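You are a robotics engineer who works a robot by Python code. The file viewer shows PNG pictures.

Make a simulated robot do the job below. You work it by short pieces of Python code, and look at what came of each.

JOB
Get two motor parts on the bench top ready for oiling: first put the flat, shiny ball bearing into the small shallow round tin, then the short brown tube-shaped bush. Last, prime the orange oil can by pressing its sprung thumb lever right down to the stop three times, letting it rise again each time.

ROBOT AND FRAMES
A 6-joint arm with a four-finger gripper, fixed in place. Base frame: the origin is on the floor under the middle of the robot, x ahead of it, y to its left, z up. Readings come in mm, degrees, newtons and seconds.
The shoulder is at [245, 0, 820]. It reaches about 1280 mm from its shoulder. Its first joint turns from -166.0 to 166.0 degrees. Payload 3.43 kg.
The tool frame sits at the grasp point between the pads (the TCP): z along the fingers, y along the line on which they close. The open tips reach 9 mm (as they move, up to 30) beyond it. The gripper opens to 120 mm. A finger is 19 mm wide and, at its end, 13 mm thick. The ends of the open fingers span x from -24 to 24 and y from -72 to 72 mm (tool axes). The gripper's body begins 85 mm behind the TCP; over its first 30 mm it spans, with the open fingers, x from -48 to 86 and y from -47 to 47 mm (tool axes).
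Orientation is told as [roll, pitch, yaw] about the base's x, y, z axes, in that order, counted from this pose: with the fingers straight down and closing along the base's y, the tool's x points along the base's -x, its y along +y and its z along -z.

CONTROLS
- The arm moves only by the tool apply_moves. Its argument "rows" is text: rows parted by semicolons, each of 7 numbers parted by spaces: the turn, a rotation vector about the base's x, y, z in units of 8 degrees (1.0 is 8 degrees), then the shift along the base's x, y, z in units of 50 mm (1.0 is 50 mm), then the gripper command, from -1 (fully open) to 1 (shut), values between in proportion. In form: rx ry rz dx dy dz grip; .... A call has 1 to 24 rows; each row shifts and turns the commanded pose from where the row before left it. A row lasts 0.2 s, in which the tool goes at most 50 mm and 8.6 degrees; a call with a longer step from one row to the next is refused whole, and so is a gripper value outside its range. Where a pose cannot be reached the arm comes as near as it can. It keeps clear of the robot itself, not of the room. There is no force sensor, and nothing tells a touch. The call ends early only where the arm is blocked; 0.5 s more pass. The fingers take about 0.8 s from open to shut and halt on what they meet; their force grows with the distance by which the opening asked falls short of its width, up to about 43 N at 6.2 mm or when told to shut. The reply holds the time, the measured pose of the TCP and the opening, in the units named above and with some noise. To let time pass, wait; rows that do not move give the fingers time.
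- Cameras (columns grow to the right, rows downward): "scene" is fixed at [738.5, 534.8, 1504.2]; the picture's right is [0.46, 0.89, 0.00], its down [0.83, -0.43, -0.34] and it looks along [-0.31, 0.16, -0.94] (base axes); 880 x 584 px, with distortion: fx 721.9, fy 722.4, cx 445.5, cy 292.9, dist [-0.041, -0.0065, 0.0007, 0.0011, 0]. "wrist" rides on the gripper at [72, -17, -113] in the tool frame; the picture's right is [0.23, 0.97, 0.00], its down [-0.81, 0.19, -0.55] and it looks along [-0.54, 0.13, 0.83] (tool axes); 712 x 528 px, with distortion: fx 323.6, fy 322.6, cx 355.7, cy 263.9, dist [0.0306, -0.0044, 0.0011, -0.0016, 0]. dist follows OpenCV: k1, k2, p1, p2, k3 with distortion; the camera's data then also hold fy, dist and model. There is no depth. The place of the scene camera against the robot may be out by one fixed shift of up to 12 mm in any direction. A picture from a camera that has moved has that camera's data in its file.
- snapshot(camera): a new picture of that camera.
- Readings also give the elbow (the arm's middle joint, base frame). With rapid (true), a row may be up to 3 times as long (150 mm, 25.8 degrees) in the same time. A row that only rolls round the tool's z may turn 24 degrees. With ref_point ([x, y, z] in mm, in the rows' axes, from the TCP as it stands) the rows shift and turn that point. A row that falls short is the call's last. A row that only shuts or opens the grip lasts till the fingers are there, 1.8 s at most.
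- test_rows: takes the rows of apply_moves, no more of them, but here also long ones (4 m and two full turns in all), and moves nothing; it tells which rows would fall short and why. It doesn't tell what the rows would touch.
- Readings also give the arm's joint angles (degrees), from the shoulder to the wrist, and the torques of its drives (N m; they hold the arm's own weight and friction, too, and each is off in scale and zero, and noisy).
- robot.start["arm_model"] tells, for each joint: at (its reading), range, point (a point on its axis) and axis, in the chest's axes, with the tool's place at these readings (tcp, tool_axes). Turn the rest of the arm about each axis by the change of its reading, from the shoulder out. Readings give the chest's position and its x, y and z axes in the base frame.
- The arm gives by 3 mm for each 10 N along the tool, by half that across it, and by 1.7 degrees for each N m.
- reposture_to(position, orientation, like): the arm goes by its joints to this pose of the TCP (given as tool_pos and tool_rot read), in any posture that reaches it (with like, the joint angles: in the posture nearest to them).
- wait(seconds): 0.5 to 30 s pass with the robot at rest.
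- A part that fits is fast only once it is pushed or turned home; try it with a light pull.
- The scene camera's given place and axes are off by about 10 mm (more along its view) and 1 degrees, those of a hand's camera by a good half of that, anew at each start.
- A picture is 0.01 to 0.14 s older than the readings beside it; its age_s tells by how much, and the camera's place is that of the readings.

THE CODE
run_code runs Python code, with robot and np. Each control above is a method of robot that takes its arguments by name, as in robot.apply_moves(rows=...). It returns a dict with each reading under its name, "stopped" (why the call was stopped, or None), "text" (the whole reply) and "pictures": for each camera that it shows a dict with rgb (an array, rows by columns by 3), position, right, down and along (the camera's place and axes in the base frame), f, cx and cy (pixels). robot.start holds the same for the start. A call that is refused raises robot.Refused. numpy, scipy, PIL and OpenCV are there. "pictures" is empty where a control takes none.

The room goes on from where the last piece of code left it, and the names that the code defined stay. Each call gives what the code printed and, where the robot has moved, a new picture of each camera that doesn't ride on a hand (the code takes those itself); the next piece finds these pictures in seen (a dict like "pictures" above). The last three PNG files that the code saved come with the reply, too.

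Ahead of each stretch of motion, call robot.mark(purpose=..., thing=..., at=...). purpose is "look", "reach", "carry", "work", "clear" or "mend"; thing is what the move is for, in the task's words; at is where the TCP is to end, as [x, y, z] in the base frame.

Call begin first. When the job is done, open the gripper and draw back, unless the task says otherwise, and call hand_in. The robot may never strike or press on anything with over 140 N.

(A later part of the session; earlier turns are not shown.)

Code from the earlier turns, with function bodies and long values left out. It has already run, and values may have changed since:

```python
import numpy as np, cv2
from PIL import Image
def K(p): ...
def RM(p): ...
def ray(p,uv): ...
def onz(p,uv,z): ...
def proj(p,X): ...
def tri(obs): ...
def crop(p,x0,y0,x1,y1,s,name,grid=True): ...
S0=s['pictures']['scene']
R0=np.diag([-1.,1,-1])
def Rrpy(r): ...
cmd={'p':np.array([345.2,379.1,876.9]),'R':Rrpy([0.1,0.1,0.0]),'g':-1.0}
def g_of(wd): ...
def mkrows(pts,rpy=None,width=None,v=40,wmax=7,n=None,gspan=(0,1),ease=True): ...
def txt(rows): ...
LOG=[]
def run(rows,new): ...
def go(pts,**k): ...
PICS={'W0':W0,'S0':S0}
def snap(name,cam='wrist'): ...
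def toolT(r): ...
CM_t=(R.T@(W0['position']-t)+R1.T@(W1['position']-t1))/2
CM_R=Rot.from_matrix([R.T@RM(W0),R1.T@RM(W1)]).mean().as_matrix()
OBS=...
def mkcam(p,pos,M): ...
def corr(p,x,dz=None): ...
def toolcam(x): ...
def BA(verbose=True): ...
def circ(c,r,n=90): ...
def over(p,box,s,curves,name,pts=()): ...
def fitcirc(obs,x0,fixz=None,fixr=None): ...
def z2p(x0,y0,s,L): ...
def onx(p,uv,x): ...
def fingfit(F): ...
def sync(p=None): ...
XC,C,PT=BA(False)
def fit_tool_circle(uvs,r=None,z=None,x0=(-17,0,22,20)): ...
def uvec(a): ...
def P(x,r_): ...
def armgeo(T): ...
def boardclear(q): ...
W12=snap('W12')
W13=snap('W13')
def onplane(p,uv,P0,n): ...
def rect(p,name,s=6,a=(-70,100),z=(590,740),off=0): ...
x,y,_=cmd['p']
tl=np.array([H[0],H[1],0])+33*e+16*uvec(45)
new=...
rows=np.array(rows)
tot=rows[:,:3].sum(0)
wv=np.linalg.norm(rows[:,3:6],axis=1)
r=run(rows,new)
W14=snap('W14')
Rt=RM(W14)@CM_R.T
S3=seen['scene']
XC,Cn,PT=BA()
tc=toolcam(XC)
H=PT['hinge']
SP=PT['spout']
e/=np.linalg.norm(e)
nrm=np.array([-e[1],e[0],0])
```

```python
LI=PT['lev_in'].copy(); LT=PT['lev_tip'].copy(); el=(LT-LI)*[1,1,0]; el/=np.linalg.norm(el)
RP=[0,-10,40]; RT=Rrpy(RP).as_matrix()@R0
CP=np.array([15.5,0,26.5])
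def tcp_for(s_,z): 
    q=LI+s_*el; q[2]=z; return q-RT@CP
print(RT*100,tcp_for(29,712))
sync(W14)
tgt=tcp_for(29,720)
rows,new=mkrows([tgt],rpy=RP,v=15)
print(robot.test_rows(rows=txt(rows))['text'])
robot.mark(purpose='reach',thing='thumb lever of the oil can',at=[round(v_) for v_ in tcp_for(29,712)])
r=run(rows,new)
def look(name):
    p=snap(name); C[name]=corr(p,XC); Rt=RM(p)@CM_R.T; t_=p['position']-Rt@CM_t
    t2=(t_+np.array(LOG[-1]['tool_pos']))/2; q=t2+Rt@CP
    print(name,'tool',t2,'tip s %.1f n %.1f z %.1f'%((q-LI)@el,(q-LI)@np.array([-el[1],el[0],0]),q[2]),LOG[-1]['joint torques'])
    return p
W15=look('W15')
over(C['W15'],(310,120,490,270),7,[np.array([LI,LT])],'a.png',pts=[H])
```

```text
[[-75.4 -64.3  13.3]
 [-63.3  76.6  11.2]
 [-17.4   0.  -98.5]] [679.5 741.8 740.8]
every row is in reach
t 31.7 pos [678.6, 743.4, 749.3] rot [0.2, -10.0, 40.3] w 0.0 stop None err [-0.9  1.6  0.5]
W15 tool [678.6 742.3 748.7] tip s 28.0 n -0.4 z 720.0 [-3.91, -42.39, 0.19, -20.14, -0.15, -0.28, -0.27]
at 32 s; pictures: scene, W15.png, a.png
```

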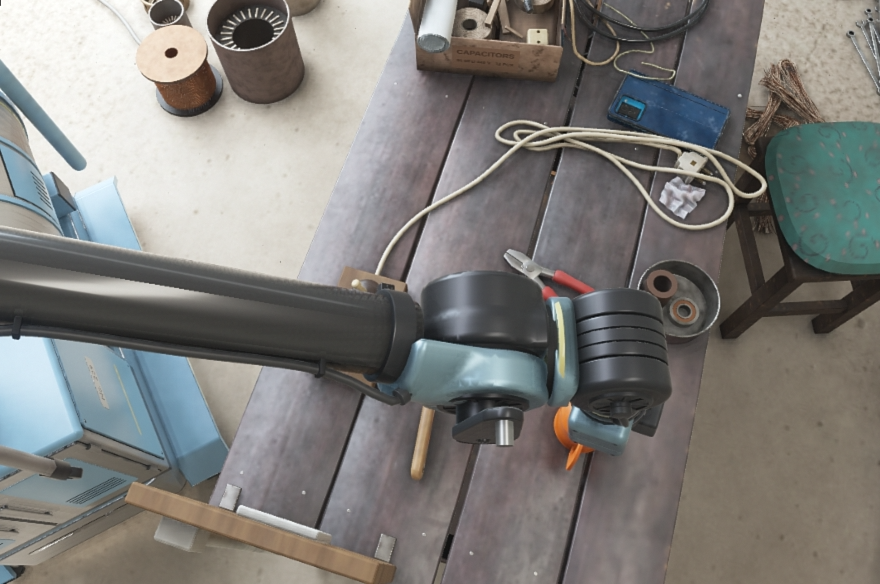

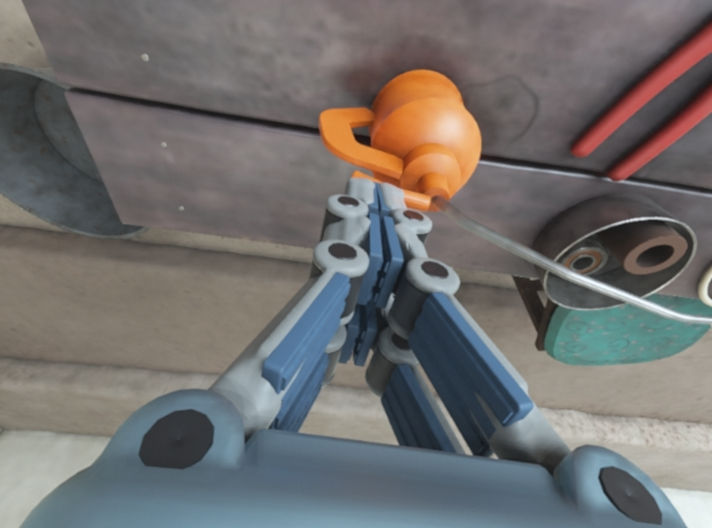

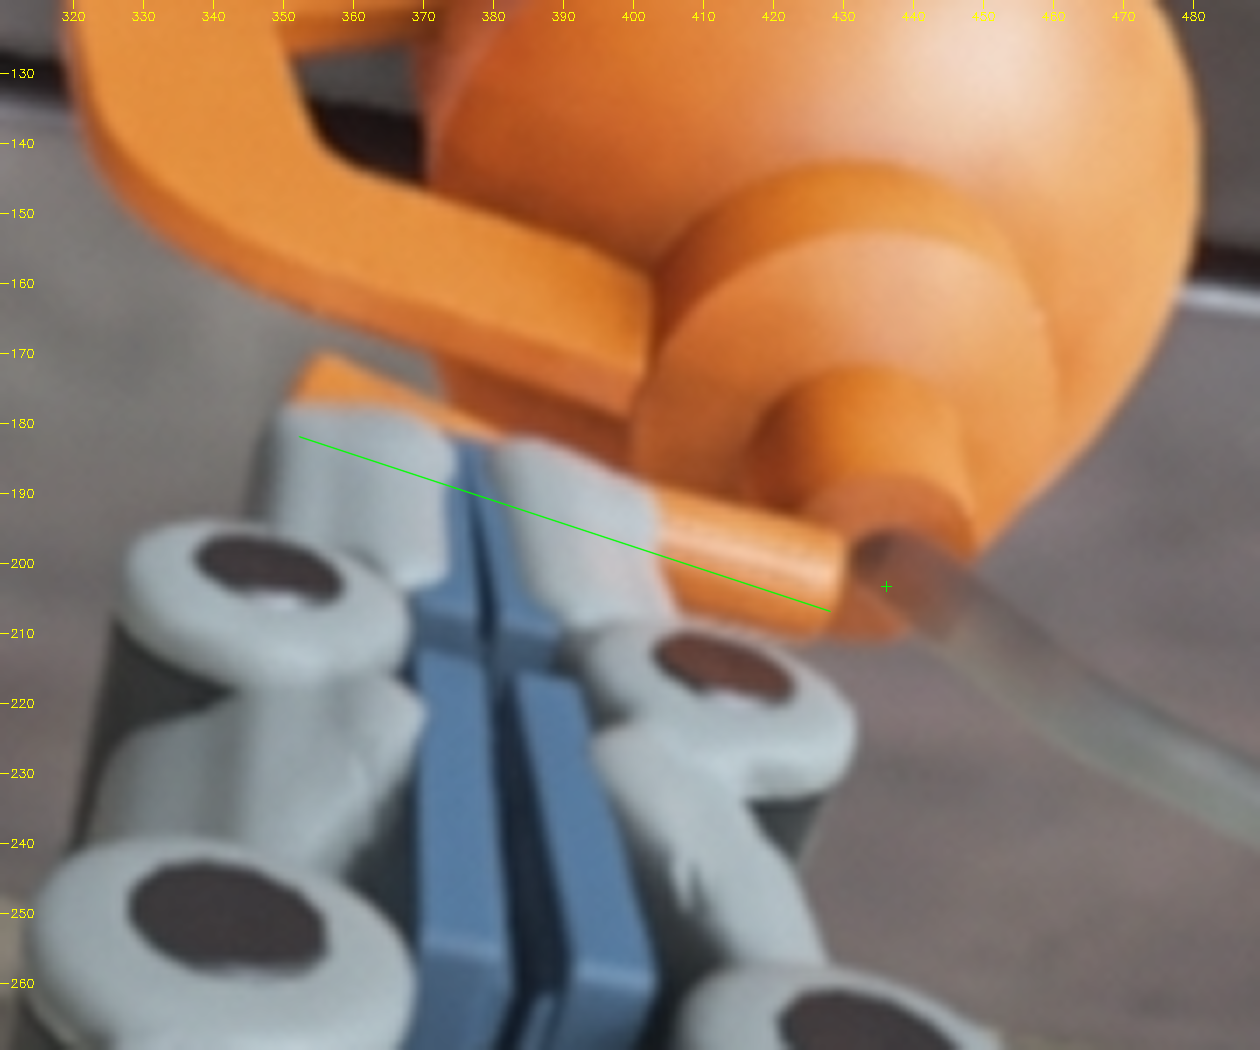

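```python
def step(dz,ds=0,dn=0,n=2):
    d=ds*el+dn*np.array([-el[1],el[0],0])+np.array([0,0,dz])
    new=dict(cmd); new['p']=cmd['p']+d
    return run([[0,0,0,*(d/50/n),cmd['g']]]*n,new)
def view(p,name):
    return over(corr(p,XC),(310,120,490,270),7,[np.array([LI,LT])],name,pts=[H])
robot.mark(purpose='work',thing='thumb lever of the oil can',at=[round(v_) for v_ in tcp_for(28,698)])
step(-13,ds=0.7,n=3); W16=look('W16'); view(W16,'a.png')
```

```text
t 32.6 pos [678.8, 742.6, 736.5] rot [0.2, -9.8, 40.3] w 0.0 stop None err [-1.1  1.4  0.7]
W16 tool [679.  742.2 736.2] tip s 28.3 n -0.1 z 707.4 [-4.3, -39.98, 0.37, -19.09, -0.17, -0.33, -0.24]
at 33 s; pictures: scene, W16.png, a.png
```

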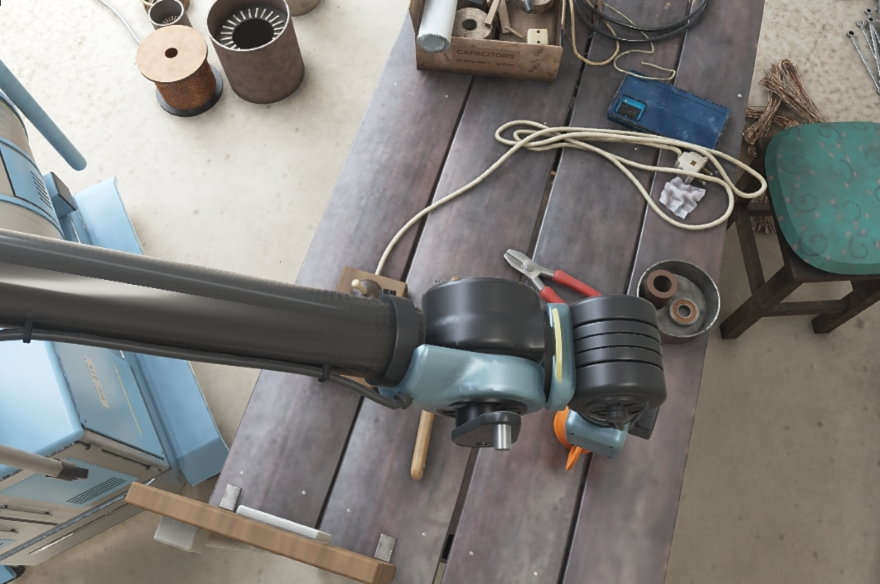

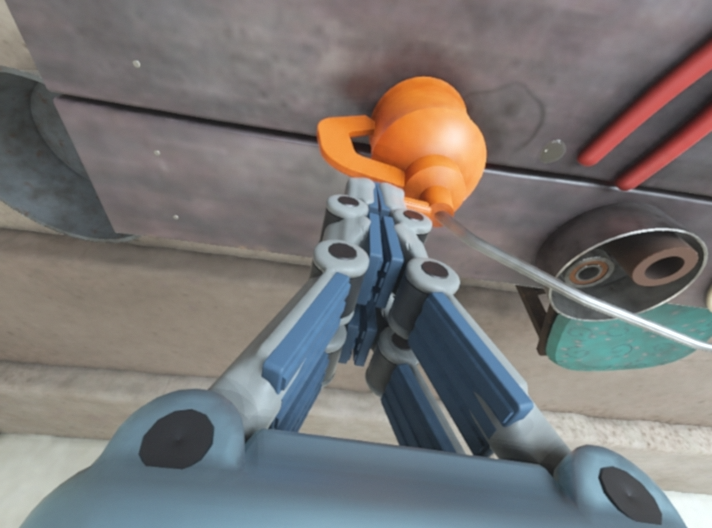

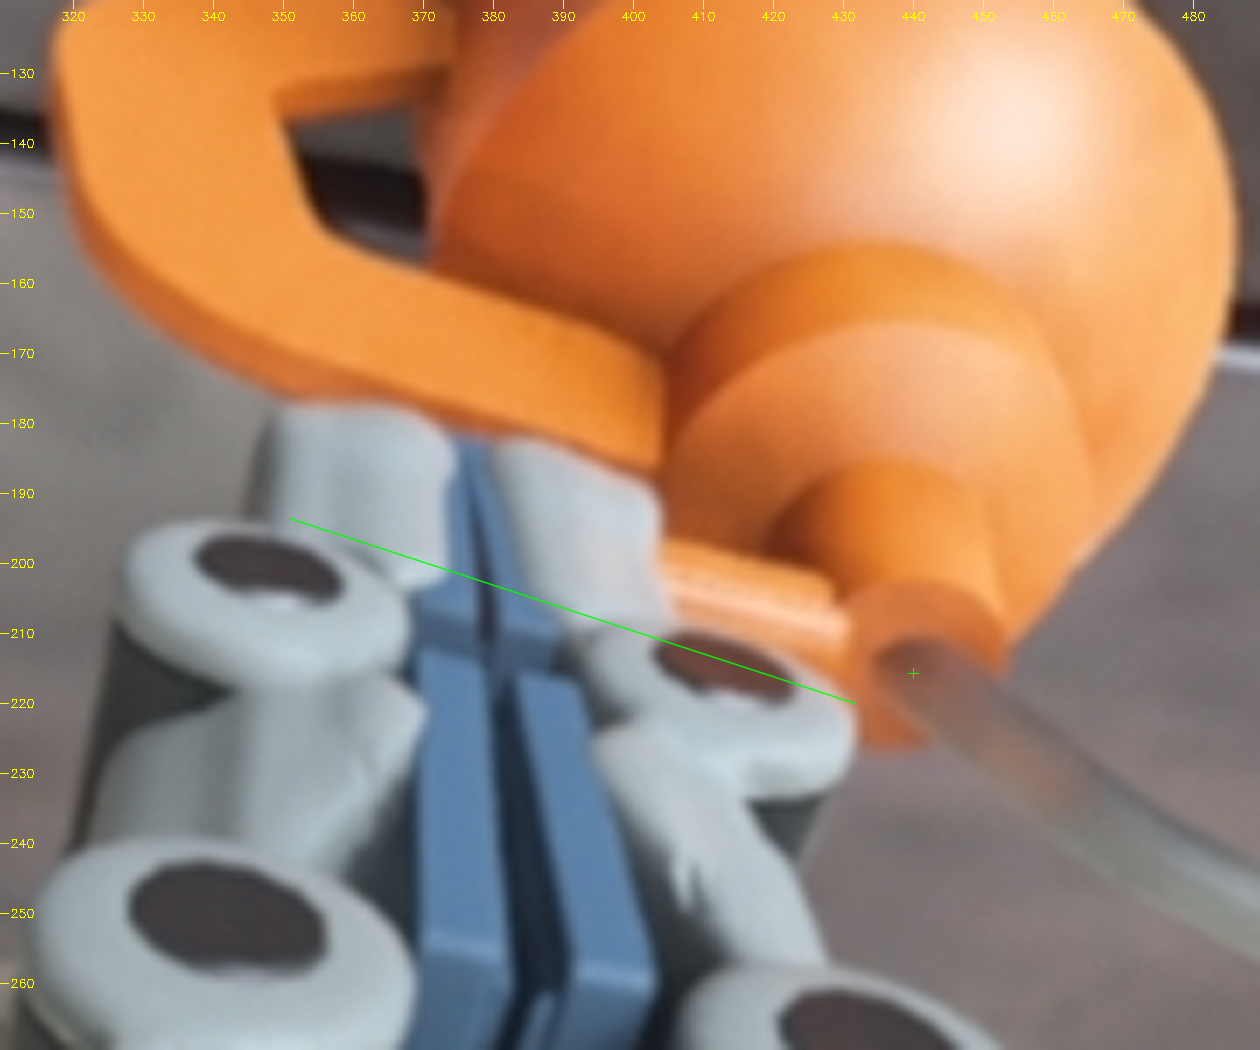

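```python
step(-3.5,n=1); W17=look('W17'); view(W17,'a.png')
```

```text
t 33.4 pos [679.6, 742.7, 735.8] rot [0.2, -9.8, 40.3] w 0.0 stop None err [-0.3  1.5  3.5]
W17 tool [679.4 741.8 734.2] tip s 28.9 n -0.1 z 705.5 [-3.23, -39.31, 0.29, -18.1, -0.32, -0.36, -0.18]
at 34 s; pictures: scene, W17.png, a.png
```

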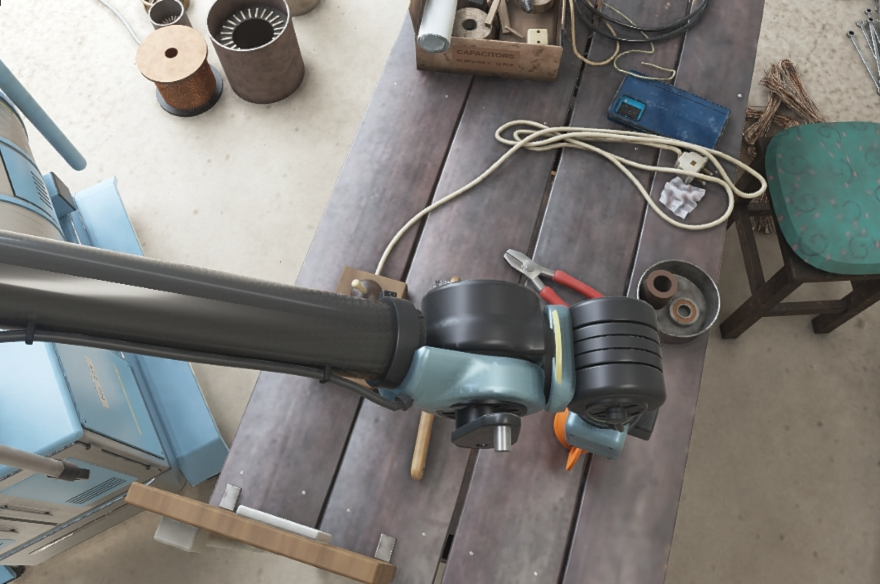

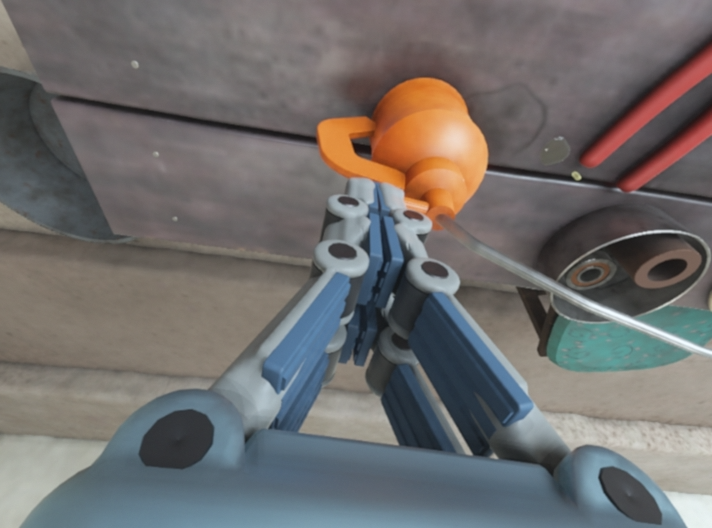

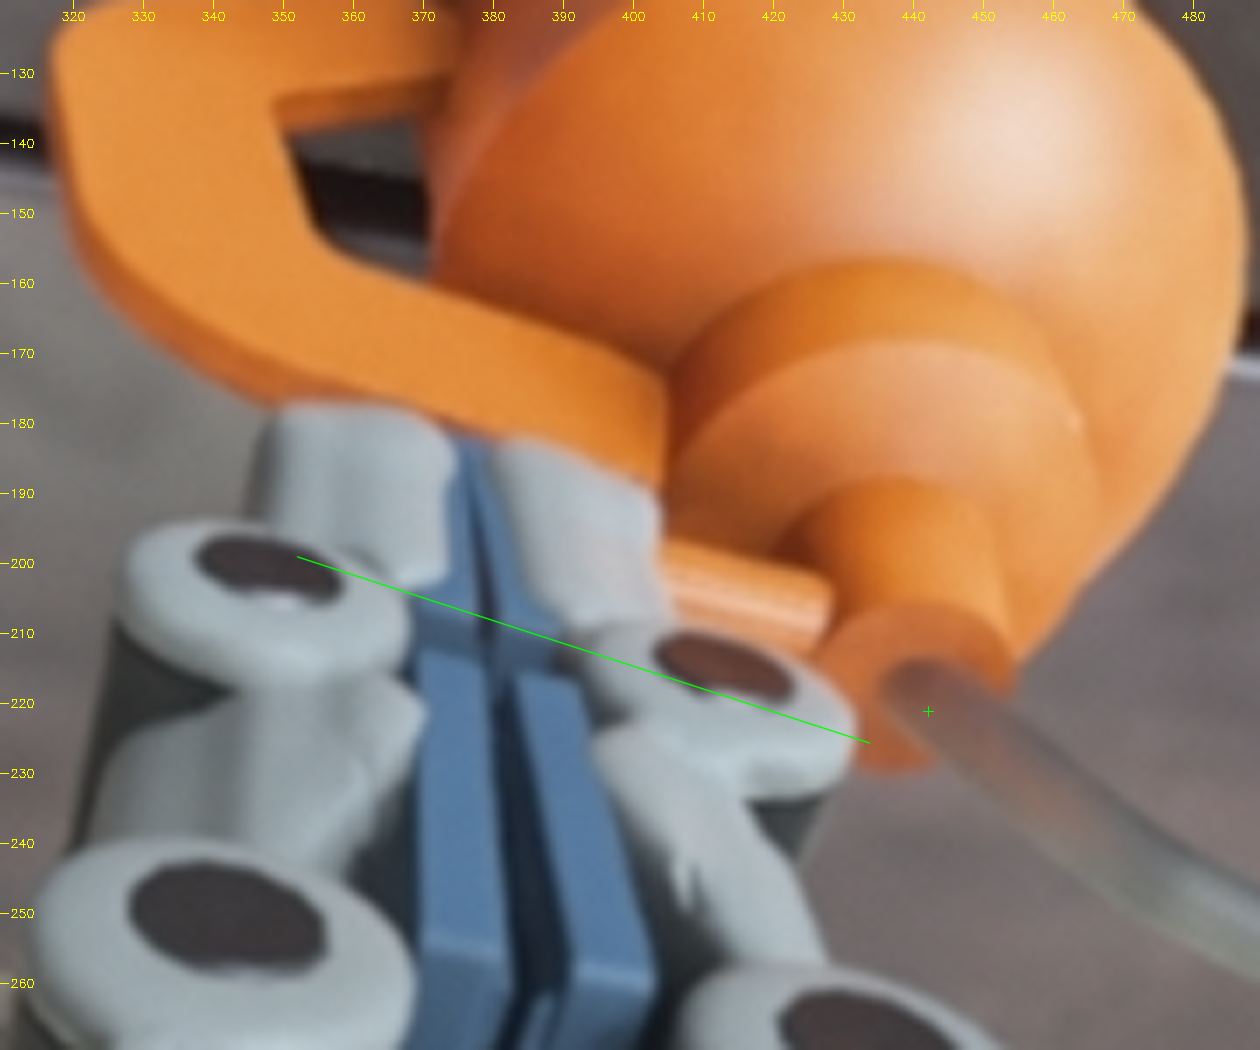

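```python
step(-4,n=1); W18=look('W18'); view(W18,'a.png')
```

```text
t 34.0 pos [678.9, 744.6, 731.9] rot [0.2, -9.8, 40.3] w 0.0 stop None err [-1.   3.4  3.6]
W18 tool [679.5 743.6 730.9] tip s 27.5 n 1.0 z 702.2 [-3.15, -39.65, 0.24, -17.42, -0.2, -0.4, -0.26]
at 34 s; pictures: scene, W18.png, a.png
```

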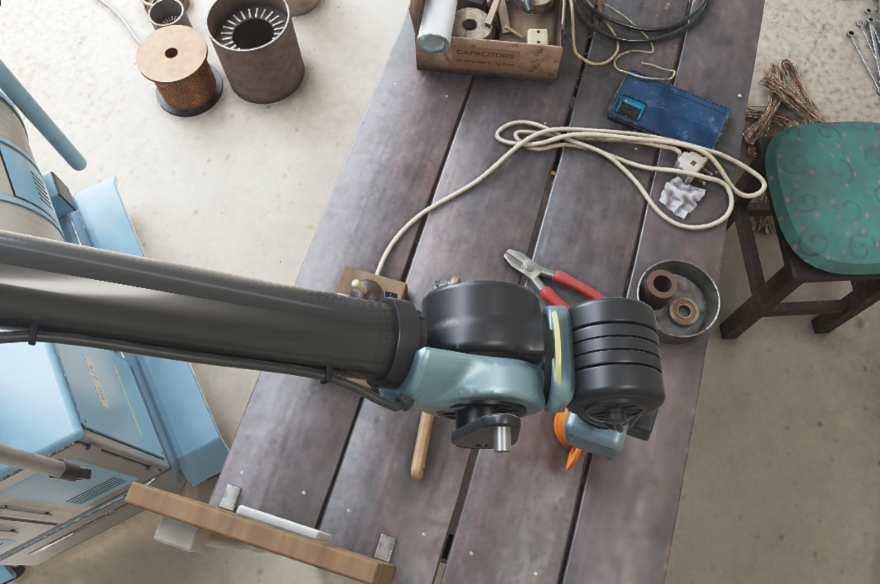

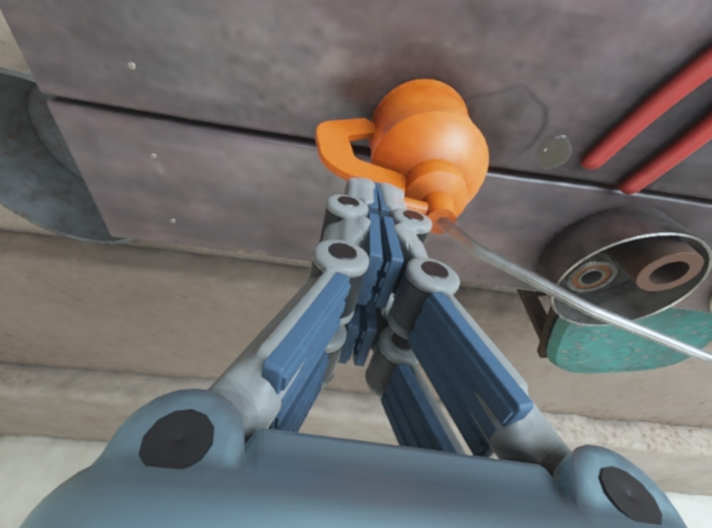

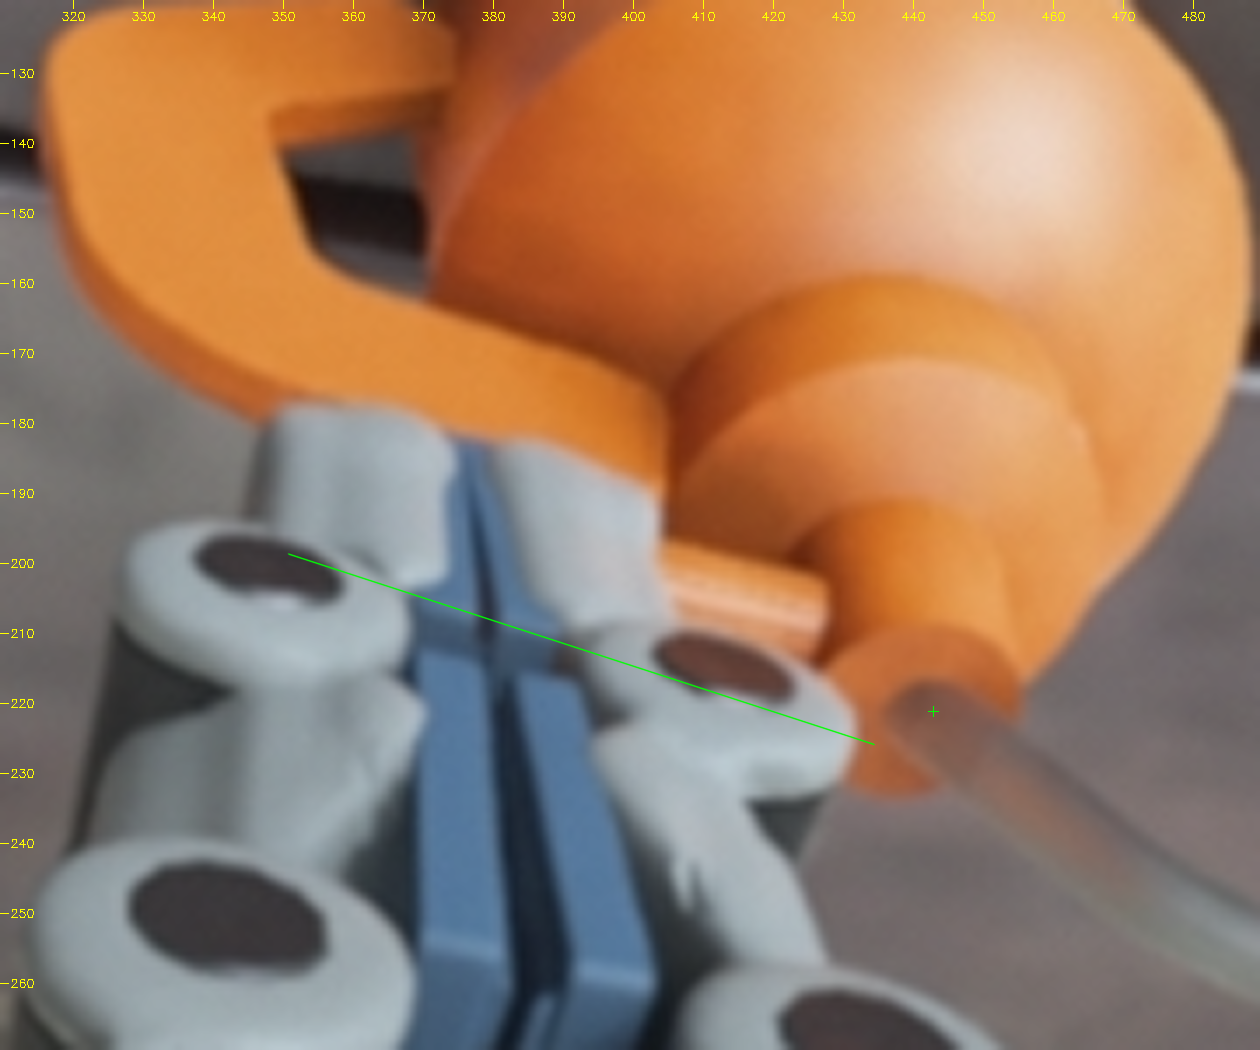

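```python
step(-4,n=1); W19=look('W19'); view(W19,'a.png')
def shift(a,b,box=(395,135,490,185)):
    x0,y0,x1,y1=box
    A=cv2.resize(a['rgb'][y0:y1,x0:x1],None,fx=6,fy=6,interpolation=cv2.INTER_CUBIC); Bm=cv2.resize(b['rgb'][y0-20:y1+20,x0-10:x1+10],None,fx=6,fy=6,interpolation=cv2.INTER_CUBIC)
    m=cv2.matchTemplate(Bm,A,cv2.TM_CCOEFF_NORMED); _,v,_,l=cv2.minMaxLoc(m); return round(l[0]/6-10,2),round(l[1]/6-20,2),round(v,3)
for a,b in (('W16','W17'),('W17','W18'),('W18','W19')): print(a,b,'can',shift(PICS[a],PICS[b],(408,150,475,195)),'lever',shift(PICS[a],PICS[b],(406,194,420,208)))
```

```text
t 34.8 pos [678.5, 743.1, 730.9] rot [0.3, -9.8, 40.3] w 0.0 stop None err [-1.4  1.9  6.6]
W19 tool [678.9 742.5 730.2] tip s 28.0 n -0.1 z 701.4 [-4.2, -36.77, 0.27, -13.86, 0.23, 0.4, -0.17]
W16 W17 can (1.17, 2.17, 0.996) lever (0.0, 0.17, 0.997)
W17 W18 can (0.5, 2.5, 0.997) lever (0.33, 0.33, 0.995)
W18 W19 can (0.17, 0.5, 0.998) lever (0.33, 0.83, 0.997)
at 35 s; pictures: scene, W19.png, a.png
```

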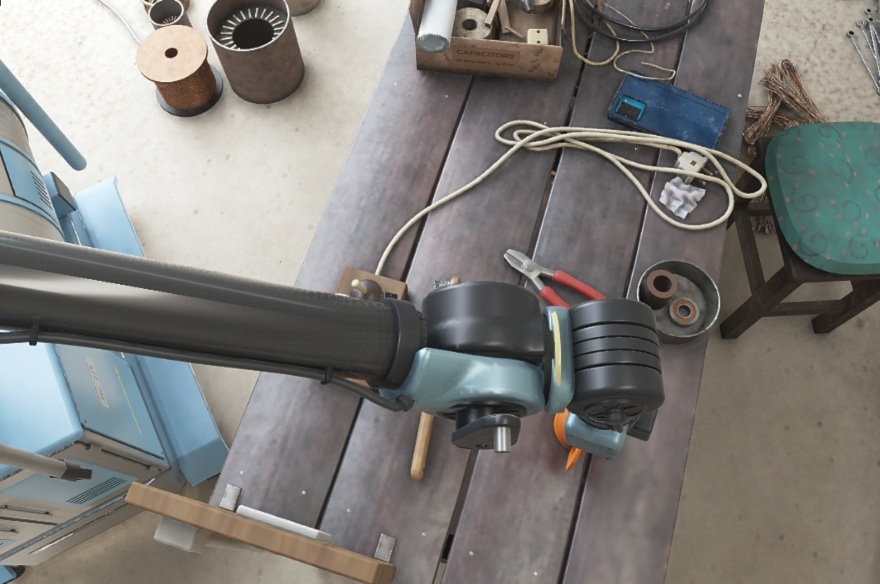

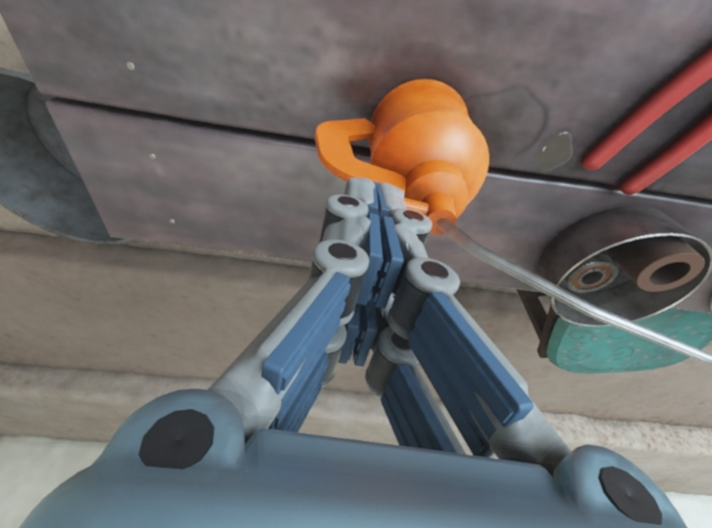

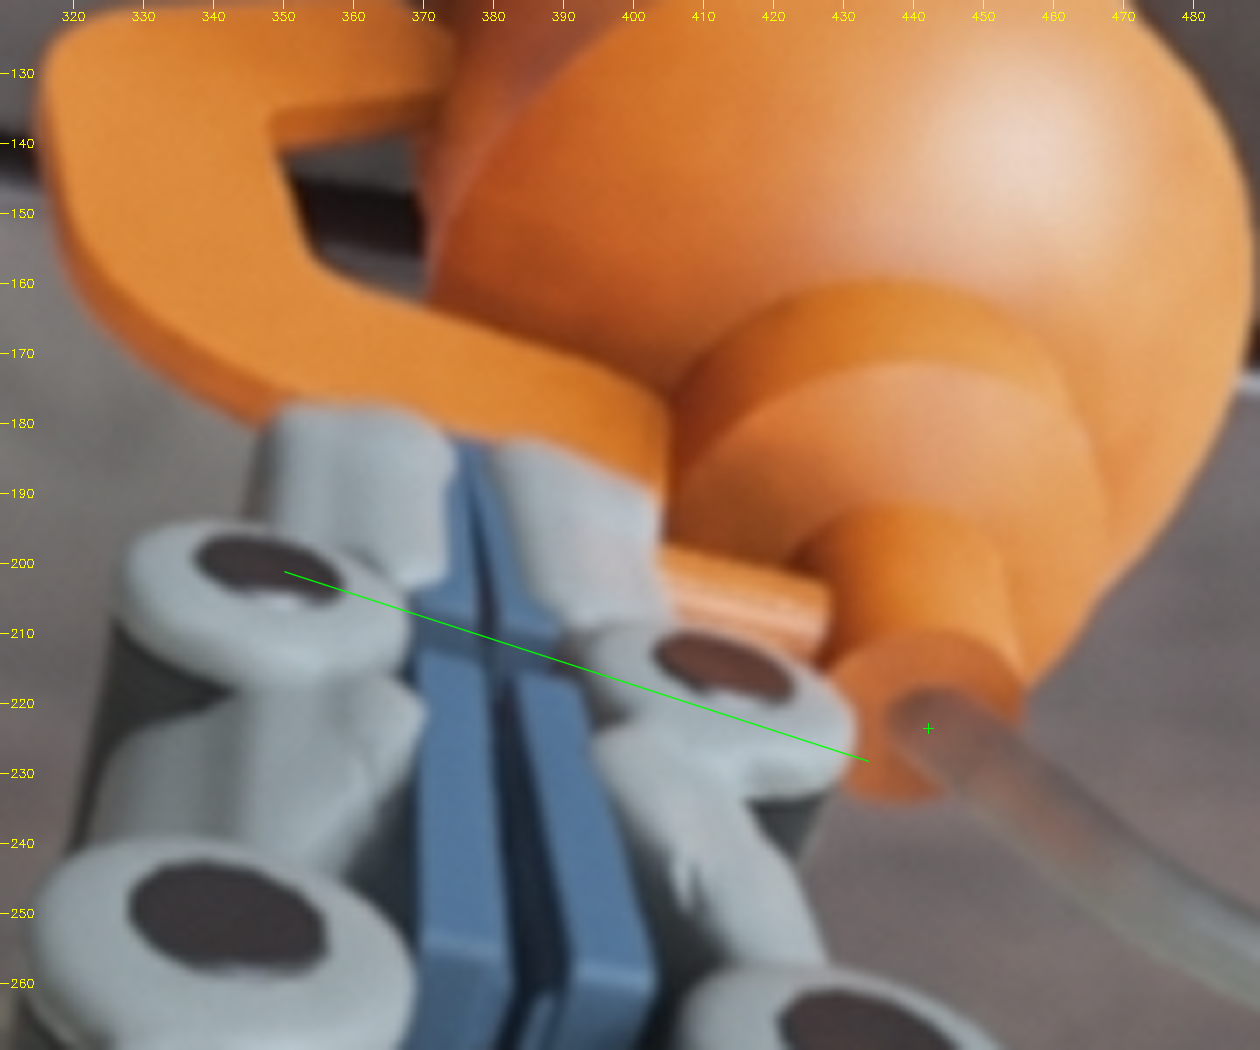

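```python
def stroke(ds):
    new=dict(cmd); new['p']=cmd['p']+np.array([0,0,sum(ds)])
    return run([[0,0,0,0,0,d/50,cmd['g']] for d in ds],new)
robot.mark(purpose='work',thing='thumb lever of the oil can',at=[round(v_) for v_ in tcp_for(28.5,718.5)])
stroke([7,9,7]); W20=look('W20'); view(W20,'a.png')
print('vs W15: can',shift(W15,W20,(408,140,475,185)),'lever',shift(W15,W20,(406,186,432,206)))
```

```text
t 35.8 pos [679.9, 743.5, 747.0] rot [0.2, -9.8, 40.3] w 0.0 stop None err [-0.   2.3 -0.3]
W20 tool [680.7 742.6 746.3] tip s 29.1 n 1.4 z 717.5 [-4.35, -42.8, 0.02, -20.5, -0.22, -0.36, -0.19]
vs W15: can (3.83, 2.33, 0.996) lever (4.17, 3.17, 0.994)
at 36 s; pictures: scene, W20.png, a.png
```

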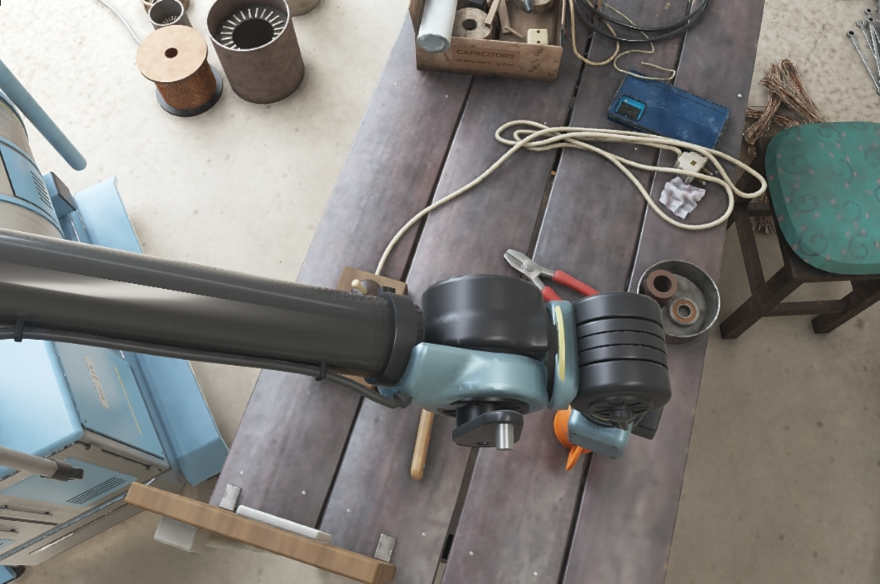

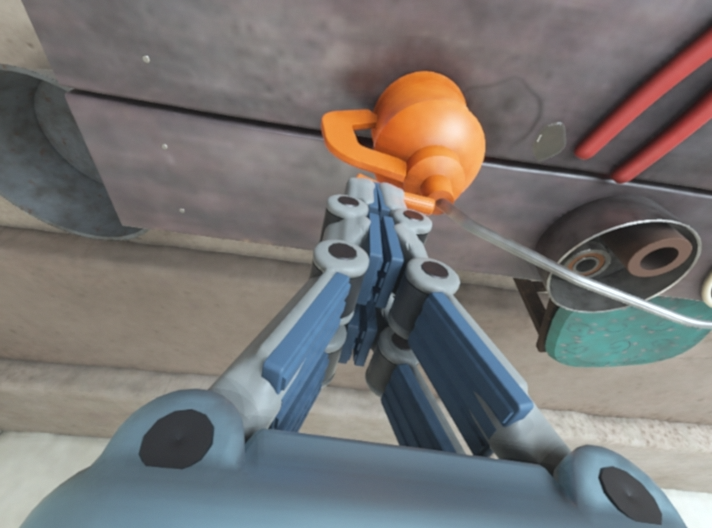

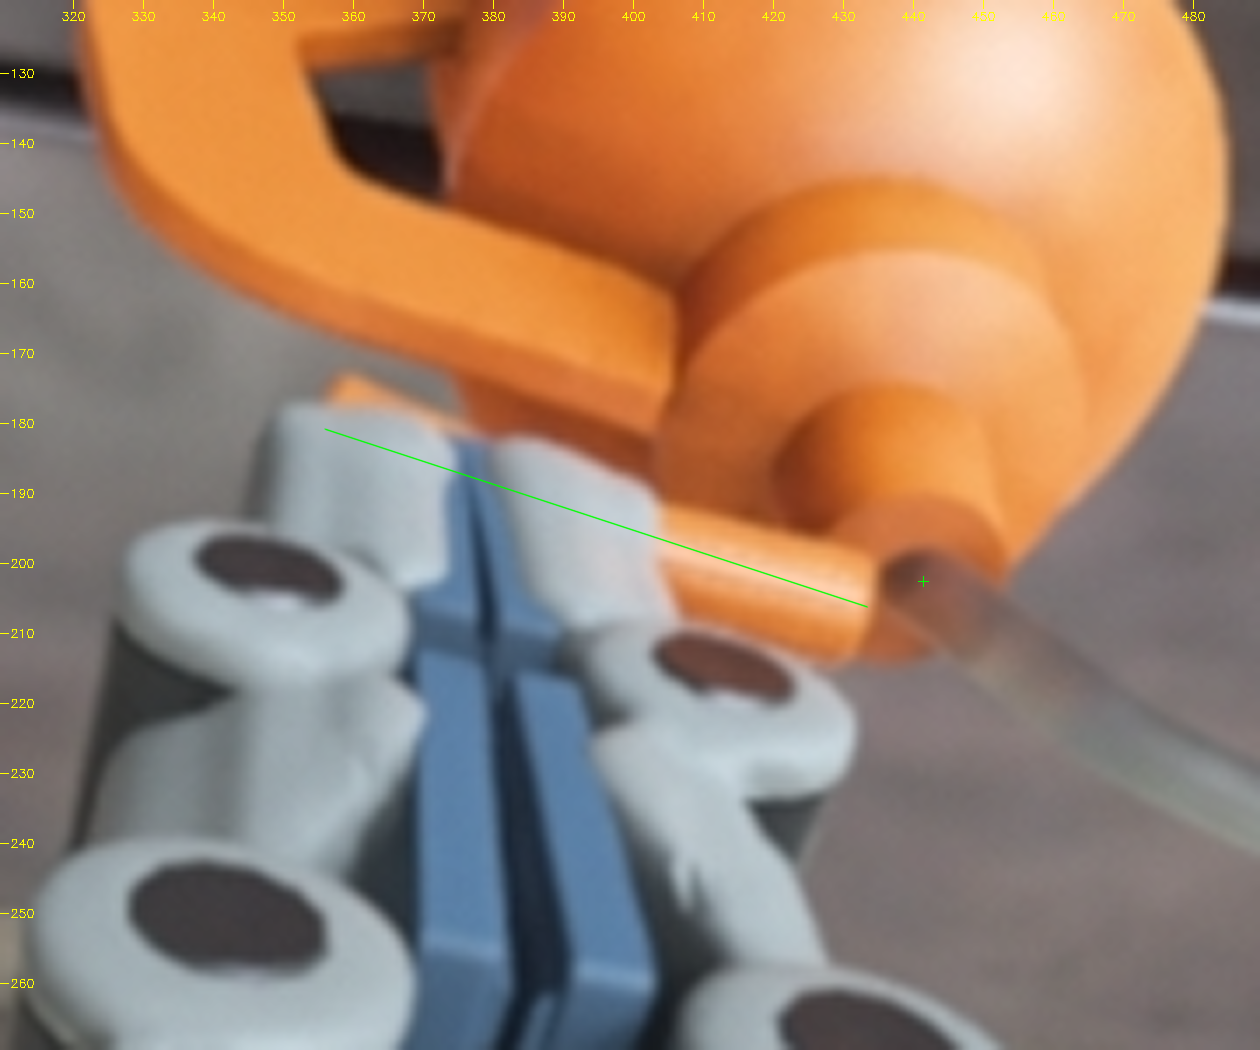

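```python
robot.mark(purpose='work',thing='thumb lever of the oil can',at=[round(v_) for v_ in tcp_for(28.5,701.5)])
stroke([-7,-7,-5.5,-3.5]); W21=look('W21'); view(W21,'a.png')
print('vs W19 (stop): can',shift(W19,W21,(408,150,475,195)),'lever',shift(W19,W21,(406,194,420,208)))
```

```text
t 36.8 pos [679.4, 743.0, 732.1] rot [0.3, -9.9, 40.3] w 0.0 stop None err [-0.5  1.8  7.8]
W21 tool [680.3 741.6 730.7] tip s 29.5 n 0.6 z 701.9 [-4.98, -38.31, -0.21, -11.82, 0.42, 1.27, -0.32]
vs W19 (stop): can (3.0, -2.0, 0.996) lever (1.17, -2.33, 0.992)
at 37 s; pictures: scene, W21.png, a.png
```

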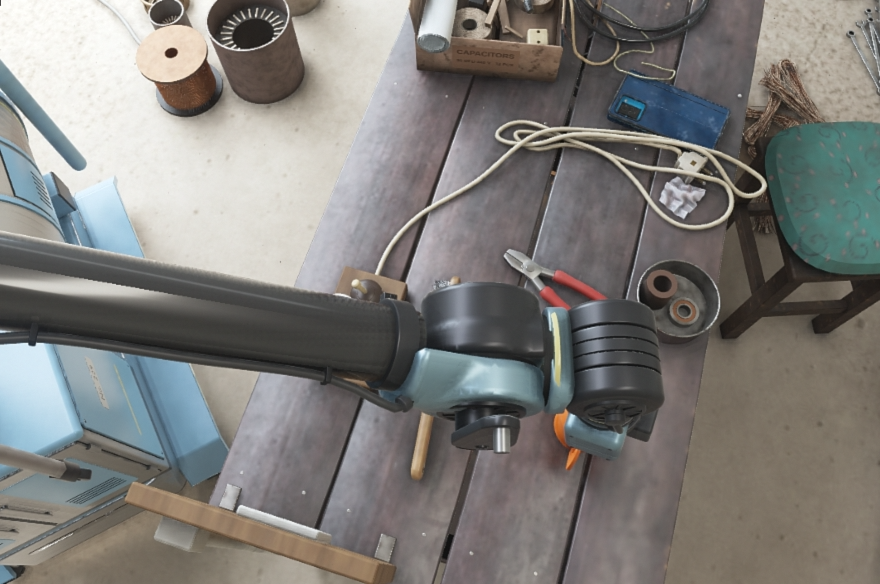

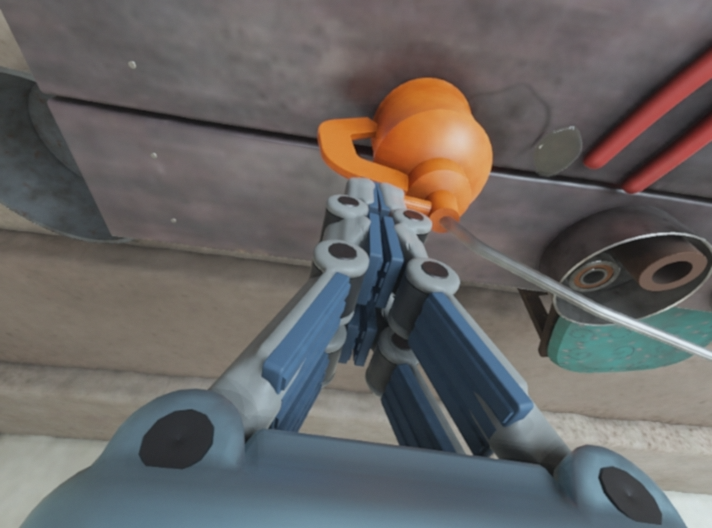

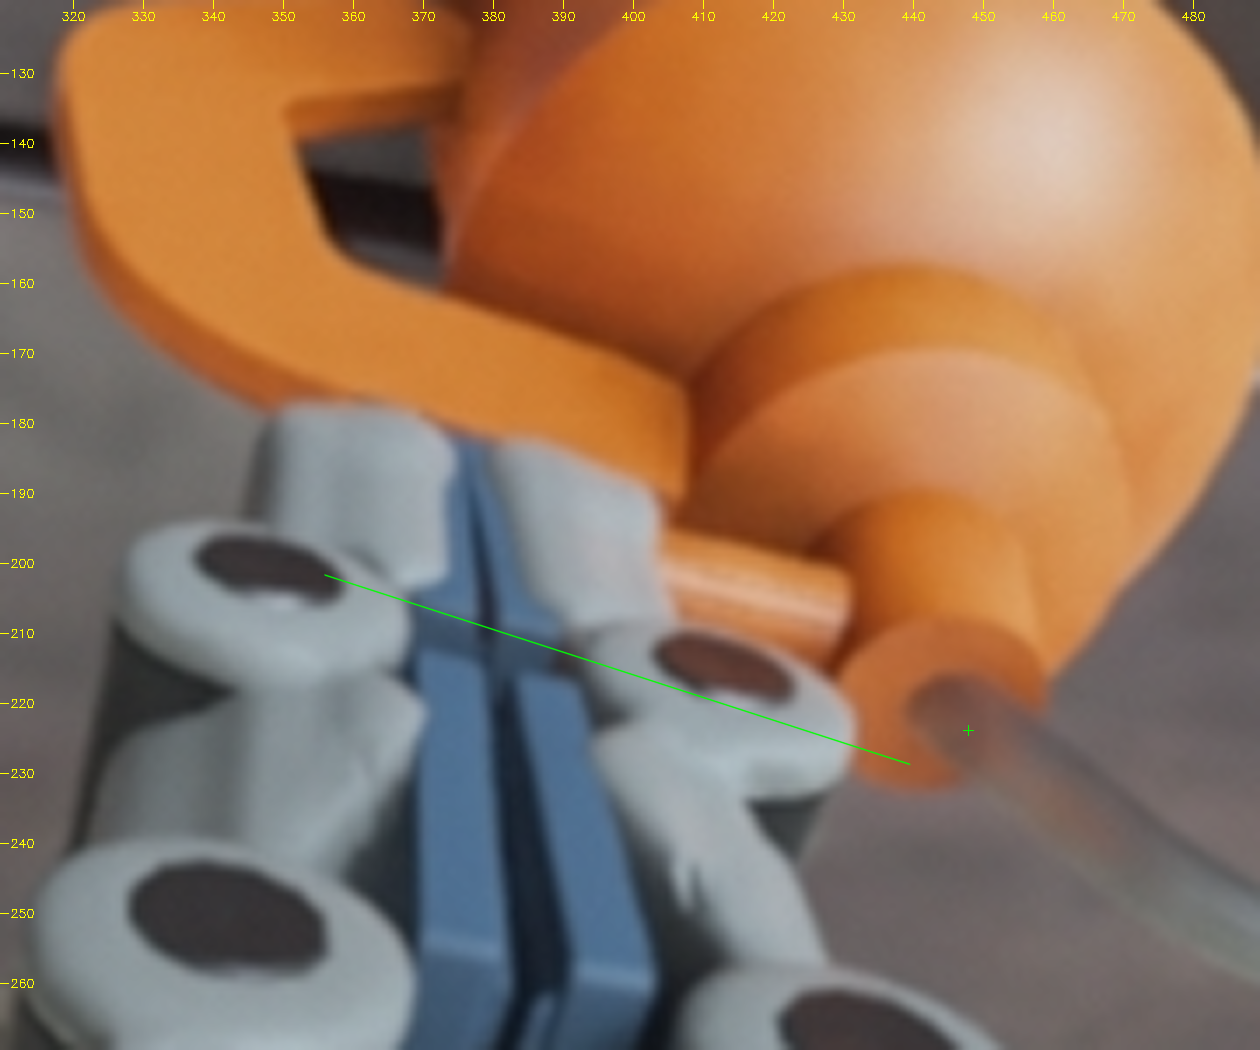

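```python
robot.mark(purpose='work',thing='thumb lever of the oil can',at=[round(v_) for v_ in tcp_for(28.5,718.5)])
stroke([7,9,7]); W22=look('W22'); view(W22,'a.png')
c_=shift(W20,W22,(410,140,478,185)); l_=shift(W20,W22,(410,188,436,208)); print('vs W20 (up): can',c_,'lever',l_)
if abs(c_[1]-l_[1])<1.3 and l_[2]>0.95 and abs(c_[0])<5 and abs(c_[1])<5:
    robot.mark(purpose='work',thing='thumb lever of the oil can',at=[round(v_) for v_ in tcp_for(28.5,701.5)])
    stroke([-7,-7,-5.5,-3.5]); W23=look('W23'); view(W23,'b.png')
    print('vs W21 (stop): can',shift(W21,W23,(410,150,478,195)),'lever',shift(W21,W23,(408,192,434,208)))
```

```text
t 37.7 pos [680.0, 743.8, 747.8] rot [0.2, -9.9, 40.3] w 0.0 stop None err [0.1 2.6 0.5]
W22 tool [679.9 743.6 746.7] tip s 27.8 n 1.5 z 718.0 [-4.48, -41.71, 0.39, -19.93, -0.24, -0.29, -0.08]
vs W20 (up): can (-0.67, -0.67, 0.998) lever (-0.5, -0.83, 0.996)
t 38.8 pos [679.2, 742.5, 730.7] rot [0.3, -9.8, 40.3] w 0.0 stop None err [-0.7  1.3  6.4]
W23 tool [679.4 742.2 730. ] tip s 28.5 n 0.1 z 701.3 [-3.58, -36.09, 0.23, -13.03, -0.2, 0.57, -0.26]
vs W21 (stop): can (-0.83, 1.5, 0.998) lever (-0.67, 1.33, 0.994)
at 39 s; pictures: scene, a.png, W23.png, b.png
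```

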